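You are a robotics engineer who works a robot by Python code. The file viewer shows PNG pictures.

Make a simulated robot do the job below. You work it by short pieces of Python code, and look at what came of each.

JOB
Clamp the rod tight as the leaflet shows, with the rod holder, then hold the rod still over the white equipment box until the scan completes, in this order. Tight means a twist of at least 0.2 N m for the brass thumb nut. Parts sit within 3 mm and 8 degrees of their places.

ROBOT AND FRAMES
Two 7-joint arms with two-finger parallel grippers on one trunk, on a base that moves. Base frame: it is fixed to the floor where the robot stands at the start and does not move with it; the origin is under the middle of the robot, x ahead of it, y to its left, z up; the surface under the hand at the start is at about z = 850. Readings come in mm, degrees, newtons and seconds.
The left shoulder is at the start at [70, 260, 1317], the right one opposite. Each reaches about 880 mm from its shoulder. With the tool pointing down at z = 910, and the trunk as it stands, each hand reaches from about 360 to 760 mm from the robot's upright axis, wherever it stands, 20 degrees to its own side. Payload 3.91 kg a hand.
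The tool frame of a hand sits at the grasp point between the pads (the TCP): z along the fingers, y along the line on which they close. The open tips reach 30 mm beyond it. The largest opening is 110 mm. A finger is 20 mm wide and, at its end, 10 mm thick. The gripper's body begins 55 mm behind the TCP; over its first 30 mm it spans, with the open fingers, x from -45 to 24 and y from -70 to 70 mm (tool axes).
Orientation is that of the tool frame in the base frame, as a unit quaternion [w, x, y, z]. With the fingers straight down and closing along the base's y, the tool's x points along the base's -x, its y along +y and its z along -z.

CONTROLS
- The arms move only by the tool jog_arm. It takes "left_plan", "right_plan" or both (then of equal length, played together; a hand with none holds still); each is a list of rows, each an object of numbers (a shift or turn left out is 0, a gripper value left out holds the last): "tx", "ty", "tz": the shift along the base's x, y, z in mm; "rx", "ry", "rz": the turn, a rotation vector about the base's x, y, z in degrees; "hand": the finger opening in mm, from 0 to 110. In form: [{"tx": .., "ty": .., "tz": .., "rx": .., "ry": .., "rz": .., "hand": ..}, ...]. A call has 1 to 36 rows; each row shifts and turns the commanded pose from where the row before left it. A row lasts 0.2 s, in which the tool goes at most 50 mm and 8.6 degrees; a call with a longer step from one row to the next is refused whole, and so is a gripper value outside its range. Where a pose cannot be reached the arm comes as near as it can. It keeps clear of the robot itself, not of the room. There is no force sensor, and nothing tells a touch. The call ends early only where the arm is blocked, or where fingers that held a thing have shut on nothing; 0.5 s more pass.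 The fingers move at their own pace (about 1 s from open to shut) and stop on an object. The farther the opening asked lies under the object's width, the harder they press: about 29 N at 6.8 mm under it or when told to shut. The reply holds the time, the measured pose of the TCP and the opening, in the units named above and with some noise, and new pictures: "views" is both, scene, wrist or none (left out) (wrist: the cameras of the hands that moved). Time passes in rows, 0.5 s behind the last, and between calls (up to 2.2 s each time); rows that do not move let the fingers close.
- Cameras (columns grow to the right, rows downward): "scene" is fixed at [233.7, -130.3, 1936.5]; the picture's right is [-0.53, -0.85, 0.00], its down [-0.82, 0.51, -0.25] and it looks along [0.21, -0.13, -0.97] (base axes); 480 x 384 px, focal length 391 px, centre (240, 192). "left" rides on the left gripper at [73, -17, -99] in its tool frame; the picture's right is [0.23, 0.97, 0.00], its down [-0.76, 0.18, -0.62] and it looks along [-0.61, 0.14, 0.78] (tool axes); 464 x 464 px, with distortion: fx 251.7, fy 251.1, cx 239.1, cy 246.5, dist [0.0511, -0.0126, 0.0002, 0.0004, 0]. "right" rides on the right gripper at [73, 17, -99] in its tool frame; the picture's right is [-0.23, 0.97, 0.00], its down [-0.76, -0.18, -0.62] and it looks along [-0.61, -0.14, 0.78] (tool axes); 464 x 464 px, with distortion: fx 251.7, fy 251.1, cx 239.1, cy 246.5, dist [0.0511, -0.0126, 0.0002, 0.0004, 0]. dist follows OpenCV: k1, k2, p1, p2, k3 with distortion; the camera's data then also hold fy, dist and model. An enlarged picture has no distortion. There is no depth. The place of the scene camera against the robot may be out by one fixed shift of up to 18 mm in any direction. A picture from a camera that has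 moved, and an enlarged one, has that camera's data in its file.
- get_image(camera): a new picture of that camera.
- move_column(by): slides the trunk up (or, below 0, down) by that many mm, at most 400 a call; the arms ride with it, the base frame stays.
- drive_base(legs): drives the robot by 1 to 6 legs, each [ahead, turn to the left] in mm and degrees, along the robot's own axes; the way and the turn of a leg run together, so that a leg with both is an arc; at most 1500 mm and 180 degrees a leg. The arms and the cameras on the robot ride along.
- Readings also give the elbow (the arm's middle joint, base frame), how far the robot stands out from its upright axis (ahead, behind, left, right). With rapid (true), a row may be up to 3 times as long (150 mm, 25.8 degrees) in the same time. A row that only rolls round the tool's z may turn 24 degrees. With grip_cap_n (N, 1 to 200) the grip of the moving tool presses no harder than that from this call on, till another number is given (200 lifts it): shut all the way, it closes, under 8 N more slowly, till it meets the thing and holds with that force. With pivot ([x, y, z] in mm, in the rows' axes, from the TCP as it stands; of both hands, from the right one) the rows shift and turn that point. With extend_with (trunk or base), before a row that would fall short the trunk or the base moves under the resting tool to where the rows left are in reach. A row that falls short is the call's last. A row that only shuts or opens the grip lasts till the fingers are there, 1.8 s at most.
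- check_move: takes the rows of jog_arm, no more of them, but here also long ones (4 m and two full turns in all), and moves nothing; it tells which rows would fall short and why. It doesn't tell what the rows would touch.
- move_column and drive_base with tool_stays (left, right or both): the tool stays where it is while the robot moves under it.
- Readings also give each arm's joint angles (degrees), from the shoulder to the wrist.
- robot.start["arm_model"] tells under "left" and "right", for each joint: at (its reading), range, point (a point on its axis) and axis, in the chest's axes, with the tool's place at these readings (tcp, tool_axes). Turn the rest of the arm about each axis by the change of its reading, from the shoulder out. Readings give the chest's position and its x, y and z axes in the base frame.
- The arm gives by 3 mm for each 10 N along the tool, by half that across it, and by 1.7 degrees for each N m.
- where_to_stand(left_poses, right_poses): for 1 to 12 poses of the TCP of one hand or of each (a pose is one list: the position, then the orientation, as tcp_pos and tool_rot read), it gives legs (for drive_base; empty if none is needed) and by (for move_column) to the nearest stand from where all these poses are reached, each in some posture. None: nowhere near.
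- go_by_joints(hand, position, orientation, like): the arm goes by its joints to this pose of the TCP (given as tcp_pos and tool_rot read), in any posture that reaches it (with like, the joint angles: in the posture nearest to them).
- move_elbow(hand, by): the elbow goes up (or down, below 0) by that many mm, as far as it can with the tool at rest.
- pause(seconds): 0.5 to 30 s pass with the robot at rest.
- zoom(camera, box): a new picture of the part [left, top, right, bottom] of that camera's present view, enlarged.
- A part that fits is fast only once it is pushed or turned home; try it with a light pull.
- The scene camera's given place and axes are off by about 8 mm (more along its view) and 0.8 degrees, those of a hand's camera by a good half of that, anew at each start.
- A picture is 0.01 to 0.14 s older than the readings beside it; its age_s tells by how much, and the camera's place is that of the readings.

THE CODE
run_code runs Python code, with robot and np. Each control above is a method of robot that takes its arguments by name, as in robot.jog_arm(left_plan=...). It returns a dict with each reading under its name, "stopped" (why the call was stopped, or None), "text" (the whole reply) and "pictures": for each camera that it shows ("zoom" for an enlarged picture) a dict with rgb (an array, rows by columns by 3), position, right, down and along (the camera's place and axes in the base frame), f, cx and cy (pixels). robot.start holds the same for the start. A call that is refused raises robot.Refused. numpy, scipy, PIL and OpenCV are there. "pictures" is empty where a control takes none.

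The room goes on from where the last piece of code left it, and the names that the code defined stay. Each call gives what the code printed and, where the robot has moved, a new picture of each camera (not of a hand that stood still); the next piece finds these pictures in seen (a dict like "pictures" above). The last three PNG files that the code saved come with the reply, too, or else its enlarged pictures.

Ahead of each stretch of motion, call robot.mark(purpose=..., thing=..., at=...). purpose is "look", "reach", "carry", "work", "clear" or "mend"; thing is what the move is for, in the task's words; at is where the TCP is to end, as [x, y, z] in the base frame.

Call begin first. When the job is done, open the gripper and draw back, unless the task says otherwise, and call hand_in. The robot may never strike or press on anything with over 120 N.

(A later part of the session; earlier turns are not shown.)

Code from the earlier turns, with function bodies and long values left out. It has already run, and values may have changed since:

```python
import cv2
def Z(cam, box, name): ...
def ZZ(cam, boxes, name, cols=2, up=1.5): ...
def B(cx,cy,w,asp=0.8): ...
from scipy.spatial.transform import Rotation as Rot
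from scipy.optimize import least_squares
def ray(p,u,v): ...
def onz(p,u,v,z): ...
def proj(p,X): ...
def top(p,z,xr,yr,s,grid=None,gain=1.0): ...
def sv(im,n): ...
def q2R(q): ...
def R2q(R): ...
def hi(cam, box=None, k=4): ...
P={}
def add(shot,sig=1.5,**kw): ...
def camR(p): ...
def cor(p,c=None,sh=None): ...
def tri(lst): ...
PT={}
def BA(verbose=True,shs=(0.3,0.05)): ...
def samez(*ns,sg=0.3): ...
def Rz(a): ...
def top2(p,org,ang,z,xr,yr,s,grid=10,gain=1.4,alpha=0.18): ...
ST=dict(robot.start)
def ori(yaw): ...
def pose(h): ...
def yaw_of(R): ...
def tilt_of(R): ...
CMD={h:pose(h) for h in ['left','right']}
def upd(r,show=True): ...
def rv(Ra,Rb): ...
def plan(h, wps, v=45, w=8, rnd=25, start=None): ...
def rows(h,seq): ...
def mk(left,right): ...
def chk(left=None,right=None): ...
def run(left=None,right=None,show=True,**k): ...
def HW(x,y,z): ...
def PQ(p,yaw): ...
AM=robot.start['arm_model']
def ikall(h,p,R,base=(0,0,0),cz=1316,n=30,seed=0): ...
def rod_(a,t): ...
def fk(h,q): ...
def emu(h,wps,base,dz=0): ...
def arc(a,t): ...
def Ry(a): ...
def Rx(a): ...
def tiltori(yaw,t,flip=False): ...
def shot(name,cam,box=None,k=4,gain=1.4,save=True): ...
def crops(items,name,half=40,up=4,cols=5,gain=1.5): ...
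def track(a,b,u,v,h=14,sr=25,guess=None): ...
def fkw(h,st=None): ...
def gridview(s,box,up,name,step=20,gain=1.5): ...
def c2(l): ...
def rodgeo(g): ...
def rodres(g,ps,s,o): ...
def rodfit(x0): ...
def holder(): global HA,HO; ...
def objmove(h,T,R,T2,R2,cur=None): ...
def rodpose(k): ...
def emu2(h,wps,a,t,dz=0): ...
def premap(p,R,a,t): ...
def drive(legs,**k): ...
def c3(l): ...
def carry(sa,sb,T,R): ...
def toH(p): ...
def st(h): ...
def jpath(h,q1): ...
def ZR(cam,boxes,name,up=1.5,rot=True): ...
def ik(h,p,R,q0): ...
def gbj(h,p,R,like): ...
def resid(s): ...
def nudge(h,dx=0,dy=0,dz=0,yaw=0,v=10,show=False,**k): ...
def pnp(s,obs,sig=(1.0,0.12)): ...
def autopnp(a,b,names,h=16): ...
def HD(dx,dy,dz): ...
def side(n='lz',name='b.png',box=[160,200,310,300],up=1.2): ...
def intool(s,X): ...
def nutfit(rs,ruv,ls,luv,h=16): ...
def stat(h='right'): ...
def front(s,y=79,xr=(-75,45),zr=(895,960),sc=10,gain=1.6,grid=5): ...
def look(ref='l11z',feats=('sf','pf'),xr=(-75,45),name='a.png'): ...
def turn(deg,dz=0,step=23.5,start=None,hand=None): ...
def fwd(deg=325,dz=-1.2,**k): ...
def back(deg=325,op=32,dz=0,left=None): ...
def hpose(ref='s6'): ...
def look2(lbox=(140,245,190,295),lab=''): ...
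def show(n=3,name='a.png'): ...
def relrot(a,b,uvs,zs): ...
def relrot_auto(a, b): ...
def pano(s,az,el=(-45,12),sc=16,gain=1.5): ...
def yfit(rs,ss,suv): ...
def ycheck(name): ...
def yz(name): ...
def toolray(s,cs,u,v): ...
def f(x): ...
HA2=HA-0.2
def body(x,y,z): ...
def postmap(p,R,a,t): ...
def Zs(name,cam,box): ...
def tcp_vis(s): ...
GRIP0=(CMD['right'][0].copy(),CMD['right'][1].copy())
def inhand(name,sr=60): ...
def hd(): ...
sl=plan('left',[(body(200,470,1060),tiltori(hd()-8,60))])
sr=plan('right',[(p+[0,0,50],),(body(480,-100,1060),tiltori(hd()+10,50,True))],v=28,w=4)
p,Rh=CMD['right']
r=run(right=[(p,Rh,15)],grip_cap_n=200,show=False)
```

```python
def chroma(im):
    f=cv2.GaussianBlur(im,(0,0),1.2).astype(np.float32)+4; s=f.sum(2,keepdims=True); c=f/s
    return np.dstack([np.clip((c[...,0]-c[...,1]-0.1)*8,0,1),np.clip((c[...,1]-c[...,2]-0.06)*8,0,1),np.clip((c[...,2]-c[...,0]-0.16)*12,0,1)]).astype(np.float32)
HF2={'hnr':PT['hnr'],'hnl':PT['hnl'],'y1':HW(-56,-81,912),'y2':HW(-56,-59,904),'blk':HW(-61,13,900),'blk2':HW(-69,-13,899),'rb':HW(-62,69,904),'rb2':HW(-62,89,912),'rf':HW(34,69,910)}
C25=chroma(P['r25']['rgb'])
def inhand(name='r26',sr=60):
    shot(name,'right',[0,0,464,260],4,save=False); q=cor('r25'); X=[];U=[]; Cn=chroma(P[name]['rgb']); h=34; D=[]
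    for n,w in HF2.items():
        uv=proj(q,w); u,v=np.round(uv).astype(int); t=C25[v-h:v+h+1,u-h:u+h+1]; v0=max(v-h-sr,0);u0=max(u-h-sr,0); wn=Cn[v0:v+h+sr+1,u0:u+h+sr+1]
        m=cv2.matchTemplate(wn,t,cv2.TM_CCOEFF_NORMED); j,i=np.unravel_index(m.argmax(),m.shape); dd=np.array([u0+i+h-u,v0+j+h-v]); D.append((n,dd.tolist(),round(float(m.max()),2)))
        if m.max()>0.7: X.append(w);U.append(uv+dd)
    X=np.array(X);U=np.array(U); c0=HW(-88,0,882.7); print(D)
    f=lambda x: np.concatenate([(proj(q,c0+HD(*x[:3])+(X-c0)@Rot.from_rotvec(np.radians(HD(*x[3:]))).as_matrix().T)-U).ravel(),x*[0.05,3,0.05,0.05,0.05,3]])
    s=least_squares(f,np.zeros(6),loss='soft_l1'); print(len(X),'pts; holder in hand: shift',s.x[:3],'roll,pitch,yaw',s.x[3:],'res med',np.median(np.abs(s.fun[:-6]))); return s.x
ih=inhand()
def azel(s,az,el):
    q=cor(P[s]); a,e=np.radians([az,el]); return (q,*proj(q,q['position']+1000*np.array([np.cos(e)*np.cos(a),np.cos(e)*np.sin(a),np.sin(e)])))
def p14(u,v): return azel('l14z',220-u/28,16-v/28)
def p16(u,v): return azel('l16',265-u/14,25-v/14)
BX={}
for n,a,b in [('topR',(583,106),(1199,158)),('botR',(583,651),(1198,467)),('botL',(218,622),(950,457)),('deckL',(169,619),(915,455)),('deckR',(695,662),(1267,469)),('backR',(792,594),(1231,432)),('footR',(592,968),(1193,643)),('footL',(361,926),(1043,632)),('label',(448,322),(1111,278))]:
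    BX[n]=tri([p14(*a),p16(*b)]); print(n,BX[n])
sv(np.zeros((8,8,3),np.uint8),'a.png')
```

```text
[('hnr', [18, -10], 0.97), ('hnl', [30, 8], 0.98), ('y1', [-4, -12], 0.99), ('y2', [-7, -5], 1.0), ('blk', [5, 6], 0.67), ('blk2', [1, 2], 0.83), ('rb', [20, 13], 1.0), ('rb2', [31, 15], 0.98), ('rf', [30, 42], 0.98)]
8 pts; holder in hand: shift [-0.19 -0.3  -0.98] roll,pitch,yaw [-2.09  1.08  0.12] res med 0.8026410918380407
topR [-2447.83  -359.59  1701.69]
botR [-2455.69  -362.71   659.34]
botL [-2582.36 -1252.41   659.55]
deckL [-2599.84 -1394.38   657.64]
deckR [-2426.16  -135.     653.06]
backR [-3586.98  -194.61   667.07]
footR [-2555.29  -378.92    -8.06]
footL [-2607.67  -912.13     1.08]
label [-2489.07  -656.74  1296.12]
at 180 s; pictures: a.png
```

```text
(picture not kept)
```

```python
FC=(BX['botR']+BX['botL'])[:2]/2; FH=171.7
def stand(dist,left): return FC+Rz(FH)[:2,:2]@np.array([-dist,left])
def simlegs(legs):
    c=np.array(ST['chest position'][:2],float); h=hd()
    for a,t in legs:
        d=arc(a,t if abs(t)>1e-6 else 1e-6); c=c+Rz(h)[:2,:2]@np.array(d[:2]); h+=t
    return c,h
def legs2(goal,head,a1,x0):
    tt=(head-hd()+180)%360-180
    s=least_squares(lambda x: simlegs([(a1,x[0]),(x[1],tt-x[0])])[0]-goal,x0); return [[float(a1),float(s.x[0])],[float(s.x[1]),float(tt-s.x[0])]],s.fun
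L,e=legs2(stand(850,271),FH,1400,[8,700]); print(L,e)
drive(L); print(ST['stands out']); ih=inhand()
shot('l17','left',save=False); sv(pano('l17',(120,220),(-45,25),sc=14,gain=1.0),'a.png')
```

```text
[[1400.0, 14.515216998918705], [795.9876356975999, -59.20151106102756]] [0. 0.]
t 191.1 stopped None chest [-1715.9, -1196.1, 1310.6] base [-1713.5, -1199.4, 171.2]
  left [-1986.2 -1631.3  1060.3] yaw 163.0 tilt [17.34, 56.92] w 50.0 err [0. 0. 0.] [0.0, 0.0, 0.0] q [85.0, 145.0, -130.0, 144.0, -4.0, 0.0, 55.0]
  right [-2170.9 -1024.3  1059.4] yaw 1.3 tilt [-1.37, 49.93] w 28.0 err [0. 0. 0.] [0.0, 0.0, 0.0] q [110.0, -9.0, -135.0, 137.0, -83.0, -55.0, 57.0]
[511.0, 303.0, 576.0, 325.0]
[('hnr', [19, -7], 0.98), ('hnl', [30, 12], 0.94), ('y1', [-5, -9], 0.99), ('y2', [-9, -4], 0.99), ('blk', [58, 51], 0.54), ('blk2', [9, 25], 0.77), ('rb', [20, 13], 0.99), ('rb2', [31, 16], 0.98), ('rf', [23, 36], 0.98)]
8 pts; holder in hand: shift [-0.29 -0.09 -1.22] roll,pitch,yaw [-2.15  0.56  0.01] res med 0.8584966998047889
camera at [-1867.52 -1651.98  1049.3 ]
at 191 s; pictures: scene, right, left, a.png
```

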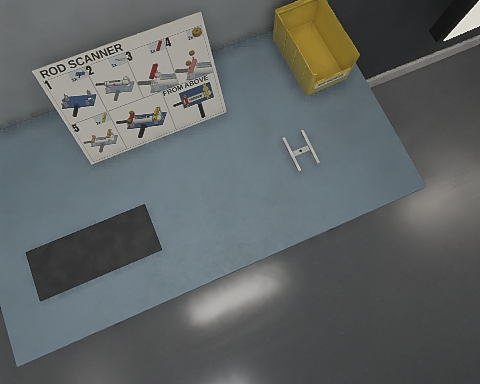

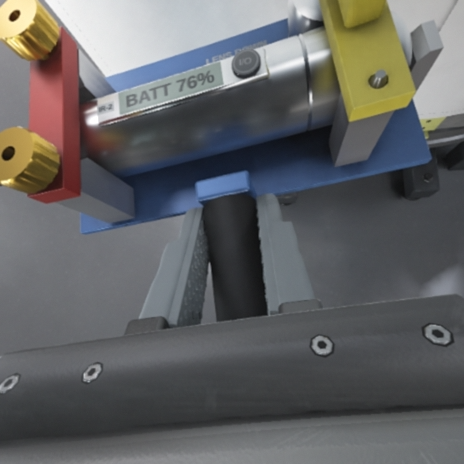

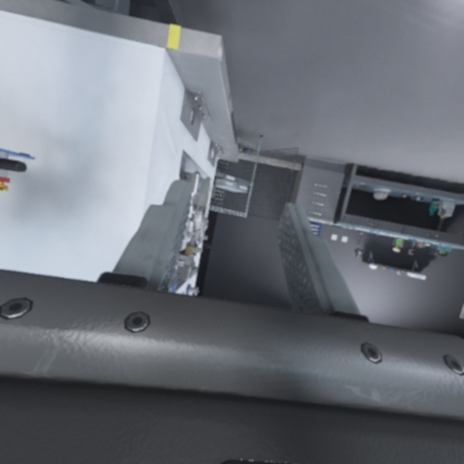

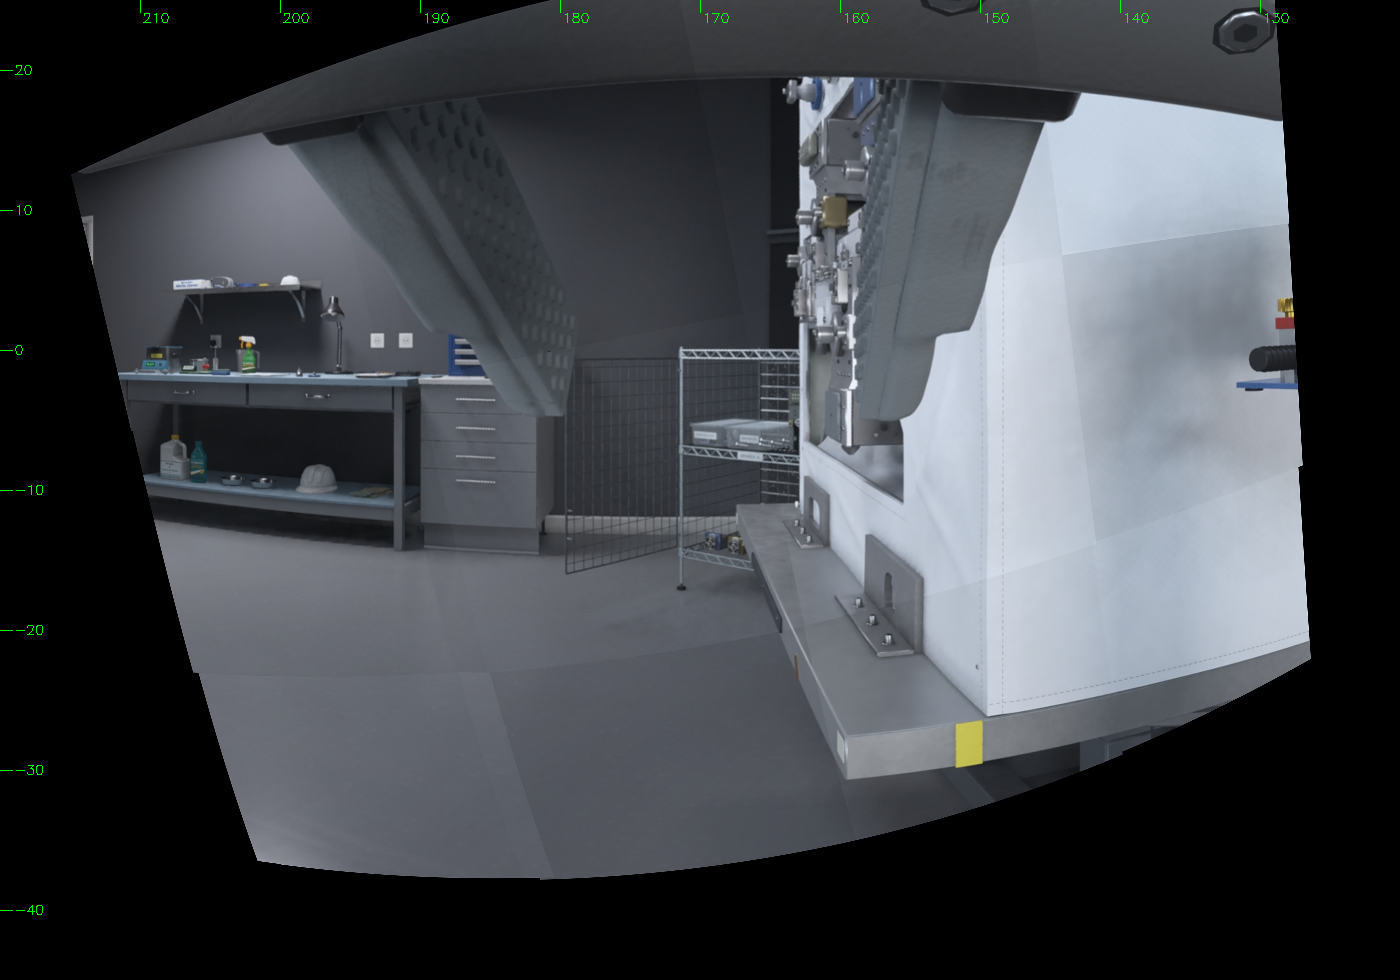

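```python
def p17(u,v): return azel('l17',220-u/14,25-v/14)
print(tri([p14(218,622),p16(950,457),p17(987,715)]),tri([p16(950,457),p17(987,715)]),tri([p14(169,619),p16(915,455),p17(847,737)]))
bl=tri([p14(218,622),p16(950,457),p17(987,715)]); o,dd=ray(*p14(218,155)); print('top left',o+dd*np.linalg.norm((bl-o)[:2])/np.linalg.norm(dd[:2]))
def tobody(p): c=np.array(ST['chest position'],float); q=Rz(hd()).T@(np.array(p)-c); q[2]=p[2]; return q
print(tobody(bl),tobody(BX['botR']),tobody(CMD['right'][0]),ST['trunk travel left (down, up)'])
for X,Y,Zt,yw,tl in [(540,-200,1740,0,50),(520,-200,1760,0,50),(500,-200,1780,0,50),(480,-200,1800,0,50),(520,-130,1760,10,50),(520,-260,1760,0,50),(520,-200,1760,15,50),(520,-200,1760,-15,50),(520,-200,1770,0,52)]:
    s2=plan('right',[(body(530,Y,1400),tiltori(hd()+yw,tl,True)),(body(X,Y,Zt),)],v=35)
    print(X,Y,Zt,yw,len(s2),robot.check_move(**mk(None,s2))['text'][:200])
```

```text
[-2561.3  -1243.55   660.3 ] [-2557.01 -1245.48   659.15] [-2579.07 -1385.24   657.76]
top left [-2563.45 -1240.14  1697.52]
[828.15 176.4  660.3 ] [ 858.73 -710.22  659.34] [ 475.95 -100.07 1059.4 ] [-821.0, 119.0]
540 -200 1740 0 21 right hand would fall short: row 20, 21 (row 20: joint 3 at its end (1 is at the shoulder); short by 5.0 mm and 0.0 degrees; another posture of the arm reaches the last pose; with extend_with the robo
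520 -200 1760 0 22 right hand would fall short: row 21, 22 (row 21: joint 3 at its end (1 is at the shoulder); short by 19.0 mm and 0.0 degrees; another posture of the arm reaches the last pose; with extend_with the rob
500 -200 1780 0 23 right hand would fall short: row 22, 23 (row 22: joint 1, 3 at its end (1 is at the shoulder); short by 33.0 mm and 0.0 degrees; another posture of the arm reaches the last pose; with extend_with the 
480 -200 1800 0 23 right hand would fall short: row 20, 21, 23 (row 20: joint 1, 5 at its end (1 is at the shoulder); short by 18.0 mm and 0.0 degrees; another posture of the arm reaches the last pose; with extend_with 
520 -130 1760 10 22 right hand would fall short: row 21, 22 (row 21: joint 1, 3 at its end (1 is at the shoulder); short by 10.0 mm and 0.0 degrees; another posture of the arm reaches the last pose; with extend_with the 
520 -260 1760 0 23 right hand would fall short: row 22, 23 (row 22: joint 3 at its end (1 is at the shoulder); short by 18.0 mm and 0.0 degrees; another posture of the arm reaches the last pose; with extend_with the rob
520 -200 1760 15 22 right hand would fall short: row 21, 22 (row 21: joint 1, 3 at its end (1 is at the shoulder); short by 5.0 mm and 0.0 degrees; another posture of the arm reaches the last pose; with extend_with the r
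520 -200 1760 -15 22 right hand would fall short: row 20, 21, 22 (row 20: joint 3, 5 at its end (1 is at the shoulder); short by 7.0 mm and 0.0 degrees; another posture of the arm reaches the last pose; with extend_with t
520 -200 1770 0 22 right hand would fall short: row 21, 22 (row 21: joint 3 at its end (1 is at the shoulder); short by 18.0 mm and 0.0 degrees; another posture of the arm reaches the last pose; with extend_with the rob
at 191 s; pictures: scene
```

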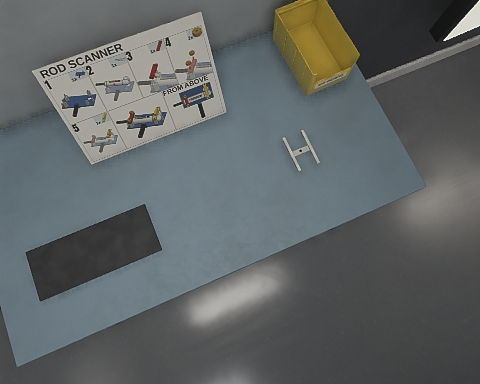

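```python
def column(by):
    r=robot.move_column(by=by); upd(r,False)
    for h in CMD: CMD[h]=pose(h)
    upd(r); return r
robot.mark(purpose='carry',thing='rod in its holder, over the white equipment box',at=list(body(990,-200,1825)))
column(115); print(ST['trunk travel left (down, up)'])
s2=plan('right',[(body(530,-200,1500),tiltori(hd(),51,True)),(body(540,-200,1825),)],v=32)
c=chk(right=s2)
if 'every row' in c['text']:
    r=run(right=s2); print(ST['stands out'],ST['trunk travel left (down, up)'],tobody(ST['right_elbow'])); ih=inhand()
    shot('r27','right',k=2,gain=1.1)
```

```text
t 193.9 stopped None chest [-1714.3, -1198.0, 1320.7] base [-1713.4, -1199.5, 171.2]
  left [-1985.4 -1631.1  1085.4] yaw 163.0 tilt [17.61, 57.02] w 50.0 err [0. 0. 0.] [0.0, 0.0, 0.0] q [82.0, 145.0, -126.0, 145.0, -4.0, 1.0, 57.0]
  right [-2166.4 -1025.   1084.7] yaw 1.2 tilt [-1.45, 49.53] w 28.0 err [0. 0. 0.] [0.0, 0.0, 0.0] q [112.0, -8.0, -132.0, 139.0, -83.0, -53.0, 56.0]
[-830.0, 110.0]
right hand would fall short: row 22, 23, 24, 25 (row 22: joint 3 at its end (1 is at the shoulder); short by 12.0 mm and 0.0 degrees; the last pose is in reach with the trunk moved by 100.0 mm; with extend_with the robot looks for a place from which the rows are in reach)
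at 194 s; pictures: scene, right, left
```

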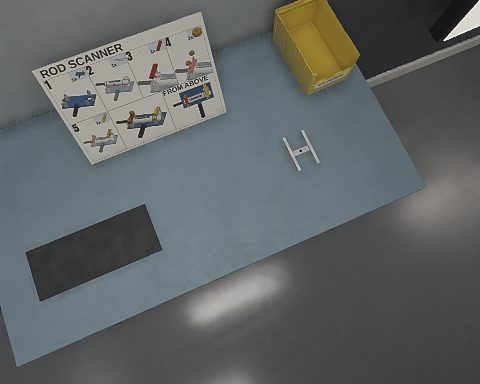

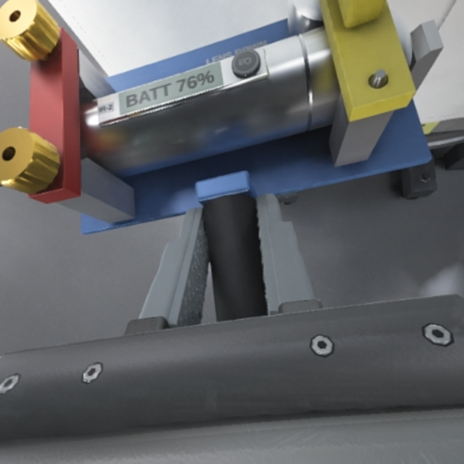

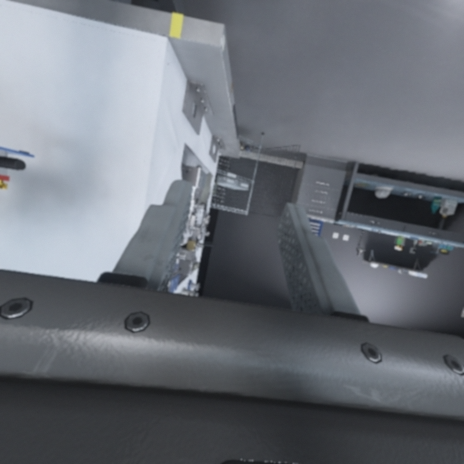

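```python
print(ST['text']); print(st('left')[0],st('right')[0])
```

```text
time: 193.9
left_tcp_pos: [-1985.4, -1631.1, 1085.4]
left_tool_rot: [-0.075, 0.858, -0.129, -0.492]
left_gripper_width: 50.0
left_joint angles: [82.3, 145.4, -126.1, 145.0, -3.8, 0.8, 57.0]
left_elbow: [-1566.8, -1722.1, 1342.5]
right_tcp_pos: [-2166.4, -1025.0, 1084.7]
right_tool_rot: [-0.419, -0.011, 0.908, -0.008]
right_gripper_width: 28.0
right_joint angles: [111.6, -7.5, -132.5, 139.0, -83.2, -53.3, 56.0]
right_elbow: [-2100.0, -945.5, 1437.3]
right hand out of reach, approached as far as the arm can: row 1
trunk travel left (down, up): [-830.0, 110.0]
robot x, y, heading: [-1713.4, -1199.5, 171.2]
stands out: [507.0, 303.0, 576.0, 324.0]
chest position: [-1714.3, -1198.0, 1320.7]
chest axes: [[-0.9882, 0.1534, -0.0012], [-0.1534, -0.9882, 0.0], [-0.0012, 0.0002, 1.0]]
[-1985.58 -1633.13  1084.95] [-2168.23 -1024.45  1083.72]
at 194 s; pictures: none, as the robot has not moved
```

```python
s2=plan('right',[(body(570,-200,1300),tiltori(hd(),51,True)),(body(580,-200,1560),)],v=32)
c=chk(right=s2)
if 'every row' in c['text']:
    r=run(right=s2); ih=inhand()
    r=robot.move_column(by=float(ST['trunk travel left (down, up)'][1])-3,tool_stays='left'); upd(r,False); print(r['text'])
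    for h in CMD: CMD[h]=pose(h)
    ih=inhand()
```

```text
every row is in reach
t 198.1 stopped None chest [-1715.8, -1196.5, 1320.7] base [-1713.4, -1199.5, 171.2]
  left [-1986.4 -1630.7  1085.1] yaw 163.1 tilt [17.43, 56.97] w 50.0 err [-1.   0.4 -0.3] [-0.06, -0.09, 0.15] q [82.0, 145.0, -127.0, 145.0, -3.0, 0.0, 57.0]
  right [-2258.3  -910.7  1557.6] yaw -8.8 tilt [7.7, 50.38] w 28.0 err [-1.54  0.7  -2.4 ] [-0.1, -0.02, 0.1] q [157.0, 21.0, -116.0, 88.0, -70.0, 16.0, -24.0]
[('hnr', [21, -10], 0.96), ('hnl', [37, 21], 0.59), ('y1', [-6, -13], 0.99), ('y2', [-10, -6], 1.0), ('blk', [42, -30], 0.53), ('blk2', [7, 27], 0.77), ('rb', [22, 15], 0.99), ('rb2', [43, 21], 0.97), ('rf', [27, 43], 0.98)]
7 pts; holder in hand: shift [ 0.   -0.18 -1.88] roll,pitch,yaw [-2.76  0.35  0.03] res med 2.018184922218211
time: 198.6
left_tcp_pos: [-1986.1, -1631.1, 1085.0]
left_tool_rot: [-0.074, 0.858, -0.128, -0.491]
left_gripper_width: 50.0
left_joint angles: [82.1, 145.2, -126.6, 145.0, -3.3, 0.5, 56.7]
left_elbow: [-1565.3, -1723.9, 1342.5]
left hand out of reach, approached as far as the arm can: row 1
right_tcp_pos: [-2257.8, -911.2, 1557.8]
right_tool_rot: [-0.43, 0.069, 0.9, 0.033]
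right_gripper_width: 28.0
right_joint angles: [157.0, 21.2, -116.4, 88.2, -69.8, 15.5, -23.7]
right_elbow: [-1874.6, -795.1, 1649.9]
trunk travel left (down, up): [-830.0, 110.0]
robot x, y, heading: [-1713.4, -1199.5, 171.2]
stands out: [612.0, 302.0, 577.0, 451.0]
chest position: [-1715.5, -1197.0, 1320.7]
chest axes: [[-0.9882, 0.1534, -0.0013], [-0.1534, -0.9882, 0.0001], [-0.0013, 0.0003, 1.0]]
[('hnr', [21, -10], 0.96), ('hnl', [39, 21], 0.57), ('y1', [-6, -13], 0.99), ('y2', [-10, -6], 1.0), ('blk', [36, -27], 0.54), ('blk2', [7, 27], 0.75), ('rb', [22, 15], 0.99), ('rb2', [43, 21], 0.97), ('rf', [27, 43], 0.98)]
7 pts; holder in hand: shift [ 0.   -0.18 -1.88] roll,pitch,yaw [-2.76  0.35  0.03] res med 2.018184922218211
at 199 s; pictures: scene, right, 1366_zoom.png, 1367_zoom.png, 1368_zoom.png
```

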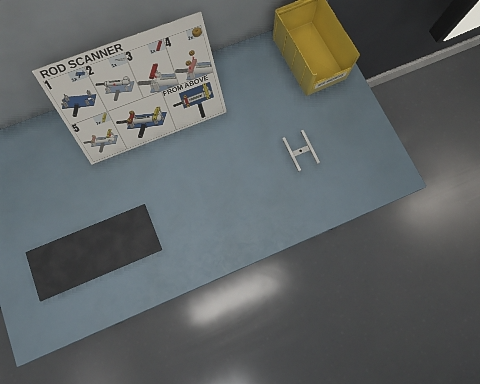

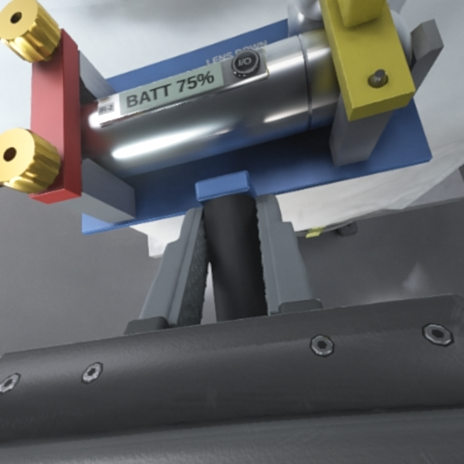

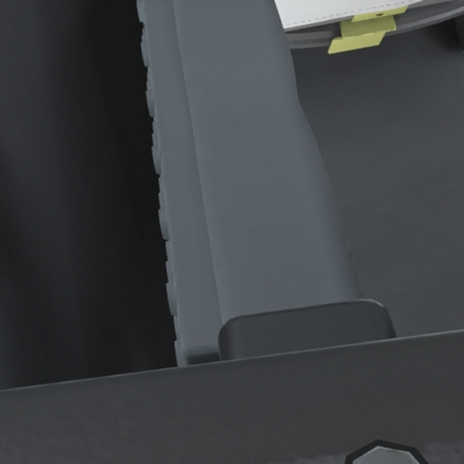

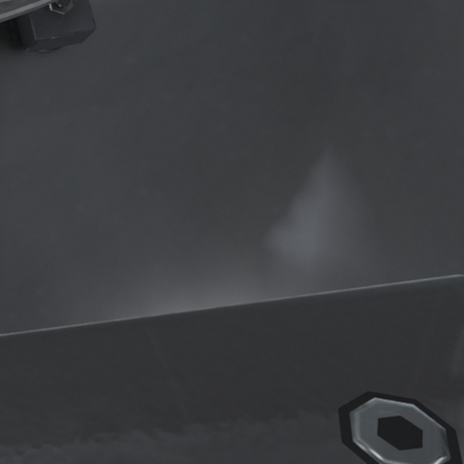

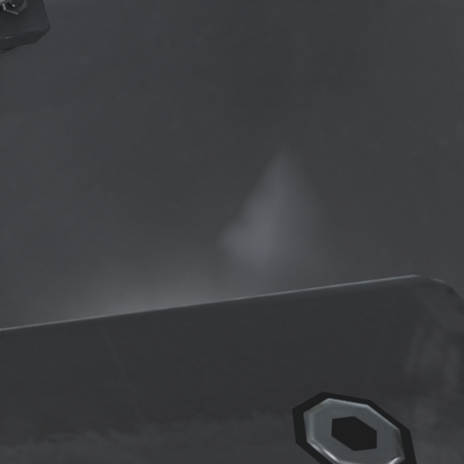

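```python
sl=plan('left',[(body(230,450,930),tiltori(hd()-20,62))],v=35)
c=chk(left=sl)
if 'every row' in c['text']:
    run(left=sl,right=[(*CMD['right'],0)])
    r=column(float(ST['trunk travel left (down, up)'][1])-3); print(r['text'])
    ih=inhand(); sv(np.zeros((8,8,3),np.uint8),'a.png')
```

```text
left hand would fall short: row 6 (row 6: joint 2, 3 at its end (1 is at the shoulder); short by 5.0 mm and 0.0 degrees; another posture of the arm reaches the last pose; with extend_with the robot looks for a place from which the rows are in reach)
at 199 s; pictures: scene
```

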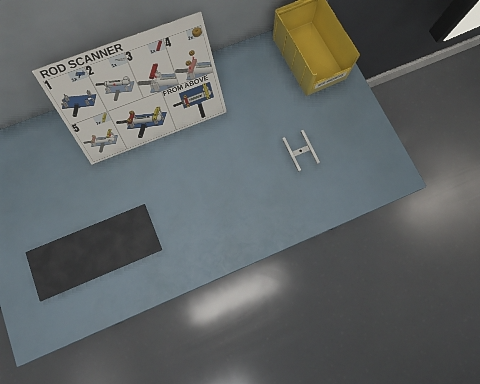

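```python
lo,hi_=np.array(AM['left']['range']).T
for X,Y,Zt,yw,tl in [(300,450,1050,-8,60),(330,430,1060,-8,60),(330,400,1000,-15,60),(280,450,1000,-8,45),(350,450,1085,-8,60),(300,520,1050,-8,55)]:
    sl=plan('left',[(body(X,Y,Zt),tiltori(hd()+yw,tl))],v=30); q=np.array(ST['left_joint angles'])
    for a_,b_,_ in sl: q,e=ik('left',a_,b_,q)
    print(X,Y,Zt,yw,tl,q,round(e,1),np.minimum(q-lo,hi_-q).min(),robot.check_move(**mk(sl+[(sl[-1][0]+[0,0,50],sl[-1][1],None)],None))['text'][:80])
```

```text
300 450 1050 -8 60 [  98.93  125.85 -140.06  143.2     1.37  -19.89   58.43] 0.0 0.8024689095698818 left hand would fall short: row 1, 2, 3, 4, 5, 6 (row 1: joint 2, 4 at its end (
330 430 1060 -8 60 [ 105.69  120.34 -143.06  144.     -0.01  -26.39   61.97] 4.0 2.842170943040401e-14 left hand would fall short: row 1, 2, 3, 4, 5, 6, 7 (row 1: joint 2, 4 at its en
330 400 1000 -15 60 [ 134.26  143.89 -147.    139.08  -35.47  -21.32   54.15] 0.0 2.842170943040401e-14 left hand would fall short: row 1, 2, 3, 4, 5, 6, 7, 8 (row 1: joint 2, 4 at its
280 450 1000 -8 45 [  88.84  115.37 -138.49  142.05   -0.41  -28.75   65.74] 0.0 1.954513649832137 left hand would fall short: row 1, 2, 3, 4, 5, 6 (row 1: joint 2, 4 at its end (
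350 450 1085 -8 60 [  92.95  114.74 -127.83  143.81    0.23  -26.58   70.86] 0.0 0.1909505678111998 left hand would fall short: row 1, 2, 3, 4, 5, 6, 7, 8 (row 1: joint 2, 4 at its
300 520 1050 -8 55 [  85.01  123.04 -122.99  133.8    -3.57   -9.39   68.97] 0.0 10.202820336288426 left hand would fall short: row 1 (row 1: joint 2, 4 at its end (1 is at the sho
at 199 s; pictures: scene
```

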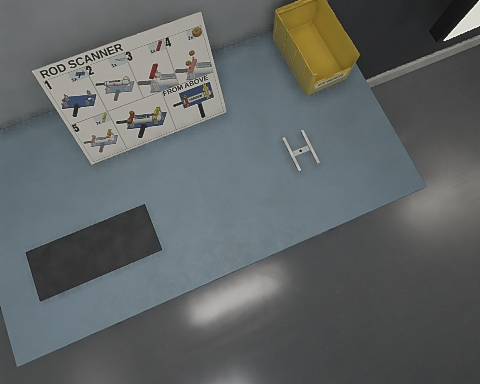

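```python
done=False
for X,Y,Zt,yw,tl in [(290,520,1000,-20,55),(280,540,1000,-20,58),(260,560,990,-20,60),(300,580,1000,-20,60)]:
    sl=plan('left',[(body(X,Y,Zt),tiltori(hd()+yw,tl))],v=45); q=np.array(ST['left_joint angles'])
    for a_,b_,_ in sl: q,e=ik('left',a_,b_,q)
    t=robot.check_move(**mk(sl+[(sl[-1][0]+[0,0,50],sl[-1][1],None)],None))['text']; print(X,Y,Zt,q,t[:80])
    if 'every row' in t: done=True; break
if done:
    run(left=sl,right=[(*CMD['right'],0)])
    r=column(float(ST['trunk travel left (down, up)'][1])-3); print(r['text'])
    ih=inhand(); sv(np.zeros((8,8,3),np.uint8),'a.png')
```

```text
290 520 1000 [  91.99  121.09 -132.91  123.56   -5.77    5.5    57.85] every row is in reach
t 200.7 stopped None chest [-1715.1, -1196.9, 1320.3] base [-1713.5, -1199.4, 171.2]
  left [-2080.7 -1666.4   999.7] yaw 151.2 tilt [26.5, 48.06] w 50.0 err [ 1.13 -0.04 -0.3 ] [-0.03, -0.11, -0.05] q [88.0, 119.0, -132.0, 124.0, -2.0, 6.0, 58.0]
  right [-2257.3  -911.3  1558.7] yaw -8.8 tilt [7.79, 50.48] w 28.0 err [ 0.5 -0.1  0.9] [0.0, 0.0, 0.0] q [157.0, 21.0, -116.0, 88.0, -70.0, 16.0, -24.0]
t 202.8 stopped None chest [-1714.0, -1196.5, 1426.2] base [-1713.4, -1199.5, 171.2]
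  left [-2081.3 -1666.9  1107.8] yaw 151.2 tilt [26.5, 48.06] w 50.0 err [0. 0. 0.] [0.0, 0.0, 0.0] q [88.0, 120.0, -132.0, 124.0, -3.0, 6.0, 58.0]
  right [-2258.7  -909.5  1665.4] yaw -8.8 tilt [7.67, 50.23] w 28.0 err [0. 0. 0.] [0.0, 0.0, 0.0] q [157.0, 21.0, -117.0, 88.0, -70.0, 16.0, -24.0]
time: 202.8
left_tcp_pos: [-2081.3, -1666.9, 1107.8]
left_tool_rot: [-0.115, 0.859, -0.221, -0.446]
left_gripper_width: 50.0
left_joint angles: [88.4, 119.7, -132.1, 123.7, -2.6, 5.6, 58.5]
left_elbow: [-1704.6, -1804.8, 1409.6]
right_tcp_pos: [-2258.7, -909.5, 1665.4]
right_tool_rot: [-0.428, 0.069, 0.901, 0.032]
right_gripper_width: 28.0
right_joint angles: [157.1, 21.1, -116.6, 88.0, -69.7, 15.7, -23.9]
right_elbow: [-1877.8, -796.7, 1753.3]
trunk travel left (down, up): [-937.0, 3.0]
robot x, y, heading: [-1713.4, -1199.5, 171.2]
stands out: [612.0, 284.0, 670.0, 450.0]
chest position: [-1714.0, -1196.5, 1426.2]
chest axes: [[-0.9882, 0.1534, -0.0015], [-0.1534, -0.9882, 0.0004], [-0.0015, 0.0006, 1.0]]
[('hnr', [21, -10], 0.96), ('hnl', [40, 21], 0.53), ('y1', [-6, -14], 0.99), ('y2', [-10, -6], 0.99), ('blk', [-37, 47], 0.54), ('blk2', [7, 27], 0.73), ('rb', [23, 15], 0.99), ('rb2', [44, 21], 0.97), ('rf', [27, 43], 0.98)]
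7 pts; holder in hand: shift [ 0.07 -0.23 -1.93] roll,pitch,yaw [-2.78  0.33  0.05] res med 1.6810347446353262
at 203 s; pictures: scene, right, left, a.png
```

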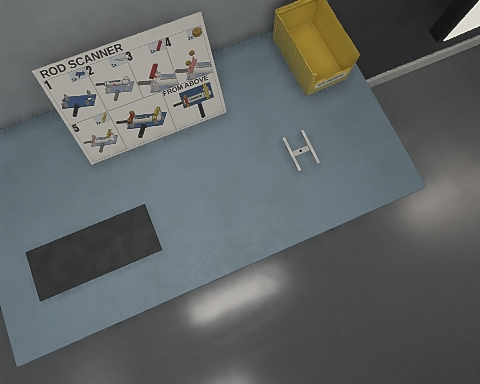

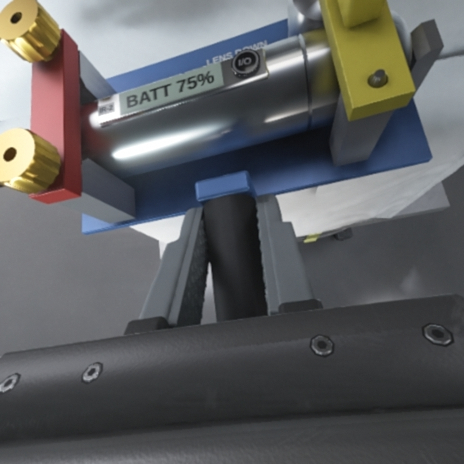

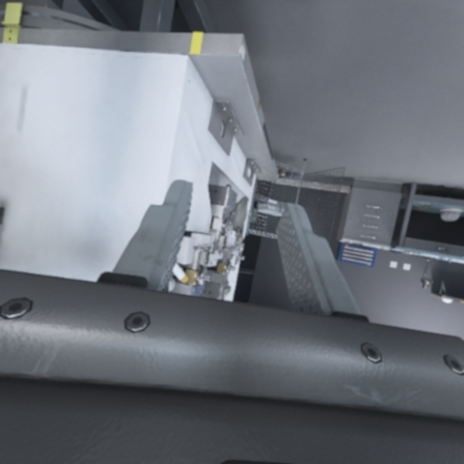

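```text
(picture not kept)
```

```python
for X,Zt in [(550,1835),(550,1825),(550,1815),(540,1805)]:
    s2=plan('right',[(body(X,-200,Zt),)],v=22)
    t=robot.check_move(**mk(None,s2))['text']; print(X,Zt,t[:120])
    if 'every row' in t: break
if 'every row' in t:
    r=run(right=s2); print(r['text']); ih=inhand()
    A=np.array(ST['chest axes']).T; print([tobody(A@x_+np.array(ST['chest position'])) for x_ in fk('right',ST['right_joint angles'])[2]])
    shot('r27','right',k=2,gain=1.1)
```

```text
550 1835 every row is in reach
t 205.3 stopped None chest [-1713.9, -1196.3, 1426.5] base [-1713.4, -1199.4, 171.2]
  left [-2081.  -1666.8  1108.1] yaw 151.2 tilt [26.5, 48.06] w 50.0 err [0.3 0.1 0.3] [0.0, 0.0, 0.0] q [88.0, 120.0, -132.0, 124.0, -3.0, 6.0, 58.0]
  right [-2226.   -915.2  1833.5] yaw -8.8 tilt [7.67, 50.23] w 28.0 err [ 0.81 -0.7  -1.5 ] [0.0, 0.0, 0.0] q [163.0, -4.0, -145.0, 35.0, -76.0, 58.0, -56.0]
time: 205.3
left_tcp_pos: [-2081.0, -1666.8, 1108.1]
left_tool_rot: [-0.115, 0.859, -0.221, -0.446]
left_gripper_width: 50.0
left_joint angles: [88.4, 119.7, -132.1, 123.7, -2.7, 5.6, 58.5]
left_elbow: [-1704.6, -1804.8, 1409.6]
right_tcp_pos: [-2226.0, -915.2, 1833.5]
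right_tool_rot: [-0.428, 0.069, 0.901, 0.032]
right_gripper_width: 28.0
right_joint angles: [163.4, -3.5, -145.2, 34.6, -76.0, 58.4, -55.8]
right_elbow: [-1881.0, -948.5, 1778.4]
right joints allow a turn about the tool's z of: [230.0, -120.0]
trunk travel left (down, up): [-937.0, 3.0]
robot x, y, heading: [-1713.4, -1199.4, 171.2]
stands out: [579.0, 284.0, 670.0, 324.0]
chest position: [-1713.9, -1196.3, 1426.5]
chest axes: [[-0.9882, 0.1535, -0.0015], [-0.1535, -0.9882, 0.0005], [-0.0014, 0.0007, 1.0]]
[('hnr', [21, -10], 0.95), ('hnl', [42, 22], 0.52), ('y1', [-7, -13], 0.99), ('y2', [-11, -6], 0.99), ('blk', [9, -3], 0.65), ('blk2', [8, 28], 0.67), ('rb', [25, 15], 0.99), ('rb2', [46, 21], 0.97), ('rf', [37, 54], 0.98)]
6 pts; holder in hand: shift [-0.02 -0.06 -1.88] roll,pitch,yaw [-2.94  1.14 -0.02] res med 0.870891051051899
[array([  69.8 , -187.51, 1426.4 ]), array([  69.8 , -259.81, 1426.39]), array([ 102.31, -252.91, 1535.05]), array([ 202.21, -219.1 , 1779.96]), array([ 344.46, -145.97, 1950.9 ]), array([ 399.43, -200.54, 1954.06]), array([ 442.15, -200.57, 1919.41])]
at 205 s; pictures: scene, right, r27.png
```

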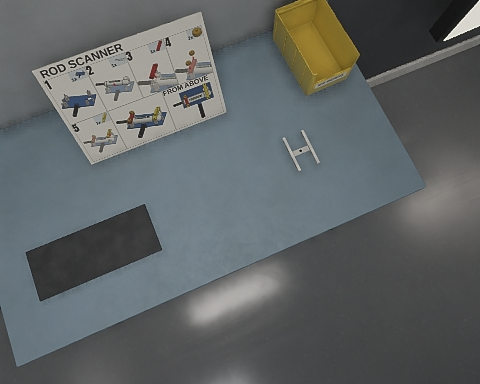

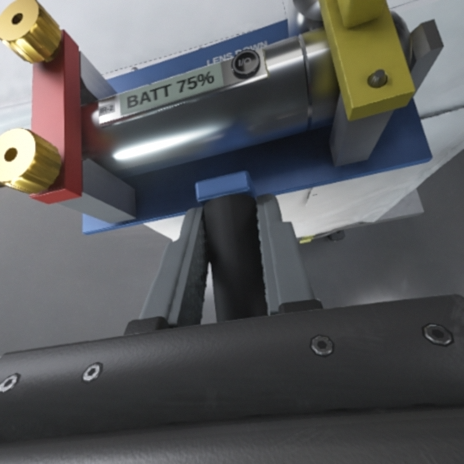

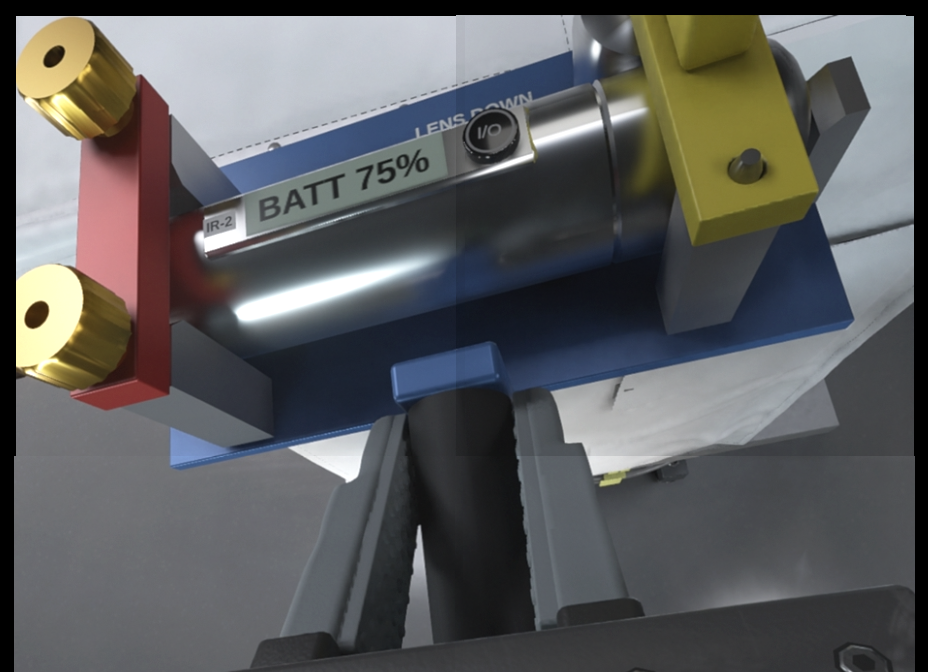

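```python
r=drive([[465,0]]); print(tobody(bl),tobody(BX['botR']))
def disp(name='a.png'):
    sv(np.clip(robot.zoom(camera='right',box=[90,20,270,200])['pictures']['zoom']['rgb']*1.2,0,255).astype(np.uint8),name)
disp()
```

```text
t 209.1 stopped None chest [-2178.3, -1126.0, 1425.8] base [-2176.7, -1125.7, 171.4]
  left [-2543.9 -1596.3  1108.5] yaw 151.4 tilt [26.28, 48.24] w 50.0 err [0. 0. 0.] [0.0, 0.0, 0.0] q [88.0, 120.0, -132.0, 124.0, -3.0, 6.0, 59.0]
  right [-2689.1  -846.8  1831.9] yaw -8.8 tilt [7.81, 50.63] w 28.0 err [0. 0. 0.] [0.0, 0.0, 0.0] q [163.0, -3.0, -144.0, 35.0, -76.0, 57.0, -56.0]
[360.84 174.07 660.3 ] [ 389.54 -712.61  659.34]
at 209 s; pictures: scene, right, left, a.png
```

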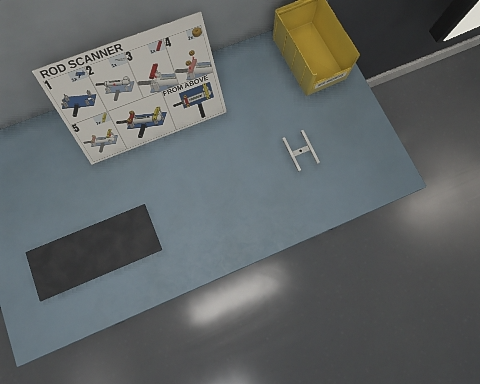

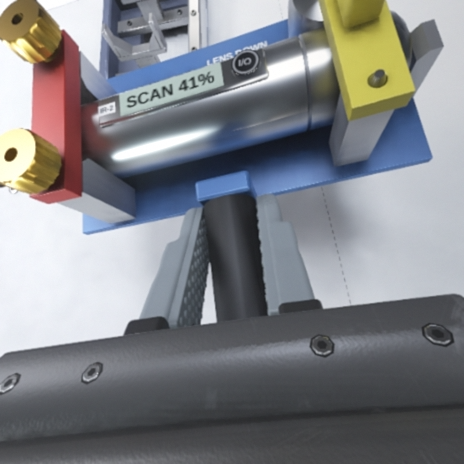

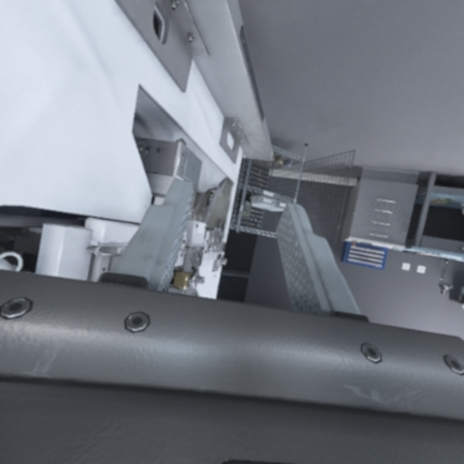

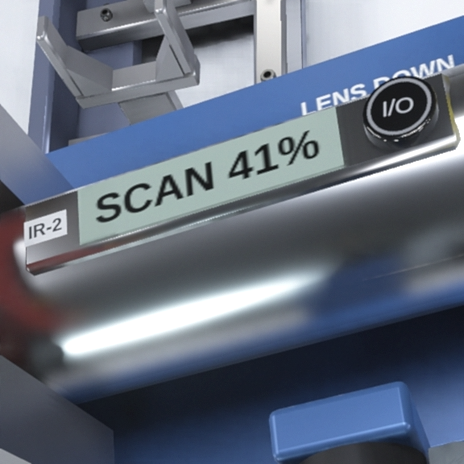

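```python
robot.mark(purpose='work',thing='rod, held still over the white equipment box',at=list(CMD['right'][0]))
upd(robot.pause(seconds=3)); ih=inhand(); disp()
```

```text
t 212.1 stopped None chest [-2178.0, -1125.7, 1425.1] base [-2176.7, -1125.7, 171.4]
  left [-2543.6 -1597.3  1107.3] yaw 151.4 tilt [26.28, 48.24] w 50.0 err [ 0.3 -1.  -1.2] [0.0, 0.0, 0.0] q [88.0, 120.0, -132.0, 124.0, -3.0, 6.0, 59.0]
  right [-2687.2  -846.1  1828.9] yaw -8.9 tilt [7.64, 50.64] w 28.0 err [ 1.9  0.7 -3. ] [-0.21, 0.02, 0.1] q [164.0, -2.0, -140.0, 36.0, -79.0, 53.0, -56.0]
[('hnr', [21, -12], 0.99), ('hnl', [40, 35], 0.41), ('y1', [-8, -16], 0.98), ('y2', [-12, -7], 0.98), ('blk', [14, -23], 0.67), ('blk2', [-1, -1], 0.83), ('rb', [25, 14], 0.99), ('rb2', [50, 21], 0.97), ('rf', [38, 55], 0.98)]
7 pts; holder in hand: shift [ 0.22 -0.5  -1.99] roll,pitch,yaw [-2.79  1.25  0.17] res med 0.8735548632259906
at 212 s; pictures: scene, right, a.png
```

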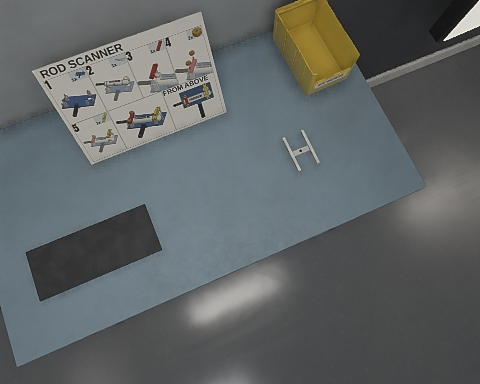

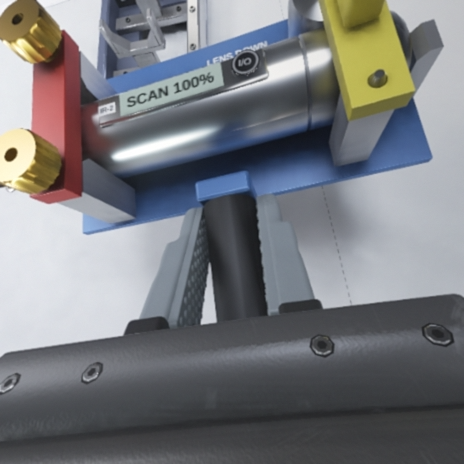

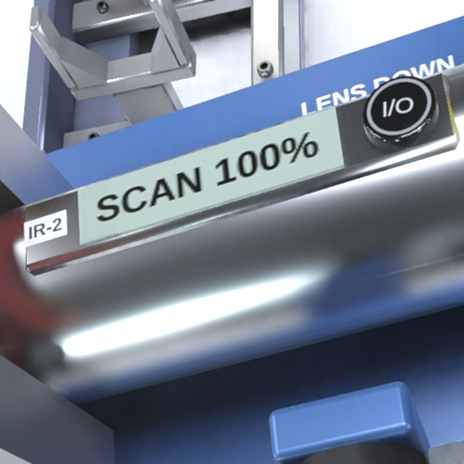

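```python
upd(robot.pause(seconds=2),False); disp()
```

```text
at 214 s; pictures: scene, a.png
```

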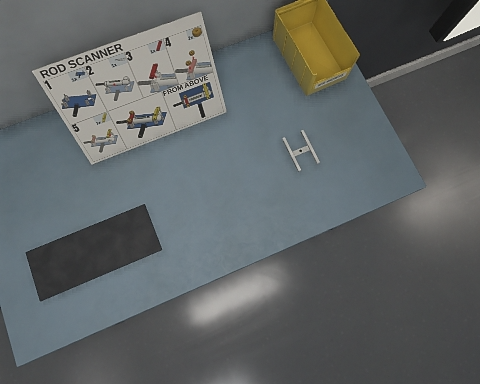

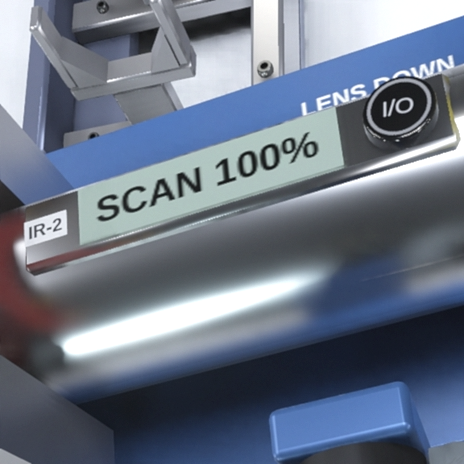

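```python
robot.mark(purpose='carry',thing='rod in its holder, back to the bench',at=list(GRIP0[0]))
drive([[-640,0]]); ih=inhand()
for X,Y,yw in [(620,-200,0),(600,-200,0),(640,-200,0),(620,-260,0),(620,-140,0)]:
    Rr=tiltori(hd()+yw,51,True)
    s2=plan('right',[(body(X-20,Y,1600),Rr),(body(X,Y,1130),)],v=28)
    t=robot.check_move(**mk(None,s2+[(body(X,Y,z),Rr,None) for z in (1050,970,880)]))['text']; print(X,Y,len(s2),t[:150])
    if 'every row' in t: break
if 'every row' in t:
    run(right=s2); print(ST['stands out']); ih=inhand()
disp()
```

```text
t 218.2 stopped None chest [-1541.9, -1224.1, 1426.0] base [-1543.2, -1224.1, 171.3]
  left [-1909.1 -1694.5  1107.7] yaw 151.4 tilt [26.43, 48.17] w 50.0 err [0. 0. 0.] [0.0, 0.0, 0.0] q [88.0, 120.0, -132.0, 124.0, -3.0, 6.0, 59.0]
  right [-2051.   -943.1  1829.8] yaw -8.9 tilt [7.52, 50.91] w 28.0 err [0. 0. 0.] [0.0, 0.0, 0.0] q [164.0, -2.0, -140.0, 36.0, -79.0, 53.0, -56.0]
[('hnr', [22, -9], 0.95), ('hnl', [40, 17], 0.66), ('y1', [-7, -14], 0.99), ('y2', [-11, -6], 0.99), ('blk', [57, 50], 0.57), ('blk2', [11, 33], 0.47), ('rb', [25, 15], 0.99), ('rb2', [46, 21], 0.97), ('rf', [30, 46], 0.98)]
6 pts; holder in hand: shift [ 0.07  0.05 -1.84] roll,pitch,yaw [-3.    0.54 -0.09] res med 1.2920907830276747
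620 -200 27 every row is in reach
t 224.8 stopped None chest [-1543.2, -1223.6, 1425.7] base [-1543.3, -1224.1, 171.3]
  left [-1908.5 -1693.3  1106.8] yaw 151.4 tilt [26.28, 48.24] w 50.0 err [ 0.6  1.2 -0.9] [-0.05, 0.01, 0.15] q [88.0, 120.0, -132.0, 124.0, -3.0, 6.0, 59.0]
  right [-2121.5  -934.4  1129.2] yaw -8.8 tilt [7.93, 50.36] w 28.0 err [ 3.12 -1.57 -0.8 ] [0.06, -0.03, -0.25] q [97.0, 27.0, -124.0, 111.0, -46.0, -55.0, -16.0]
[646.0, 284.0, 670.0, 484.0]
[('hnr', [23, -11], 0.98), ('hnl', [41, 16], 0.86), ('y1', [-9, -13], 0.98), ('y2', [-12, -6], 1.0), ('blk', [31, -23], 0.55), ('blk2', [8, 22], 0.78), ('rb', [28, 16], 0.99), ('rb2', [44, 20], 0.98), ('rf', [35, 52], 0.98)]
8 pts; holder in hand: shift [-0.16 -0.19 -1.8 ] roll,pitch,yaw [-2.87  1.04  0.06] res med 0.7989613499372581
at 225 s; pictures: scene, right, left, a.png
```

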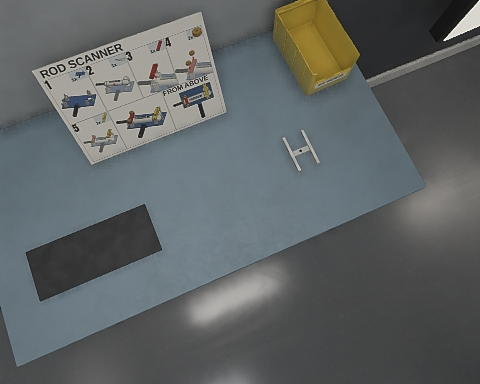

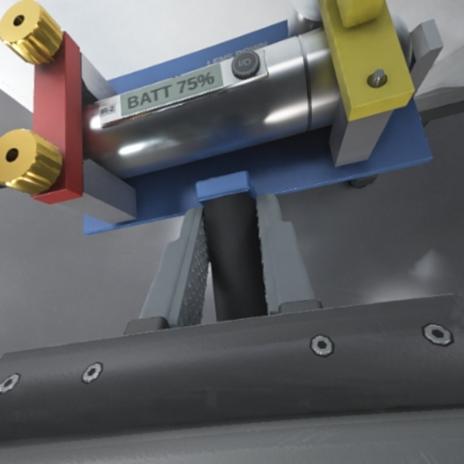

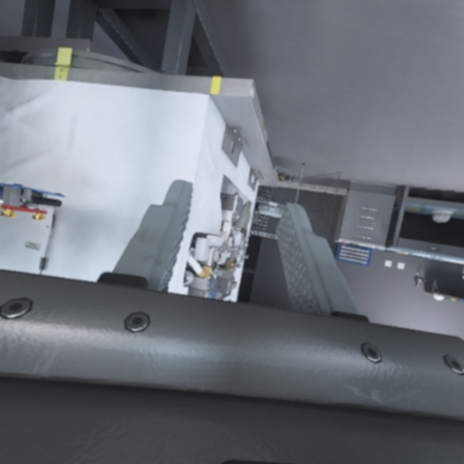

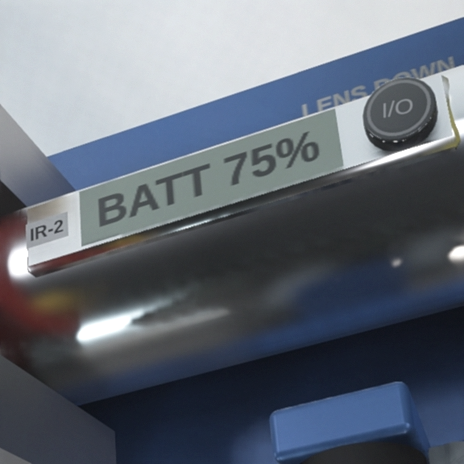

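```python
goal=(GRIP0[0]-Rz(HA2)@tobody(CMD['right'][0]))[:2]; print(goal)
tt=(HA2-hd())%360-360
so=least_squares(lambda x: simlegs([(0,x[0]),(x[1],0),(600,tt-x[0])])[0]-goal,[-125,1300]); L=[[0.0,float(so.x[0])],[float(so.x[1]),0.0],[600.0,float(tt-so.x[0])]]; print(L,so.fun,[simlegs(L[:k]) for k in (1,2,3)])
drive(L); ih=inhand(); print(toH(CMD['right'][0])); sv(np.zeros((8,8,3),np.uint8),'a.png')
```

```text
[-137.06   55.38]
[[0.0, -120.49681576959047], [1379.7927507548152, 0.0], [600.0, -58.83394221162804]] [ 0. -0.] [(array([-1543.2, -1223.6]), np.float64(50.81800965918562)), (array([-671.47, -154.06]), np.float64(50.81800965918562)), (array([-137.06,   55.38]), np.float64(-8.015932552442422))]
t 240.2 stopped None chest [-141.5, 66.2, 1425.7] base [-140.9, 65.0, -6.7]
  left [ 207.6  549.9 1107.9] yaw -26.5 tilt [-24.53, -49.02] w 50.0 err [0. 0. 0.] [0.0, 0.0, 0.0] q [88.0, 120.0, -132.0, 124.0, -2.0, 6.0, 59.0]
  right [ 447.1 -203.  1128.3] yaw 172.8 tilt [-6.14, -50.28] w 28.0 err [0. 0. 0.] [0.0, 0.0, 0.0] q [96.0, 27.0, -124.0, 111.0, -46.0, -55.0, -16.0]
[('hnr', [23, -12], 0.99), ('hnl', [41, 12], 0.99), ('y1', [-9, -15], 0.98), ('y2', [-11, -7], 1.0), ('blk', [5, 6], 0.75), ('blk2', [-1, 3], 0.92), ('rb', [28, 16], 1.0), ('rb2', [44, 19], 0.99), ('rf', [40, 57], 0.98)]
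9 pts; holder in hand: shift [-0.02 -0.38 -1.61] roll,pitch,yaw [-2.8   1.52  0.15] res med 1.0309375881696496
[-102.59   25.46 1128.3 ]
at 240 s; pictures: scene, right, left, a.png
```

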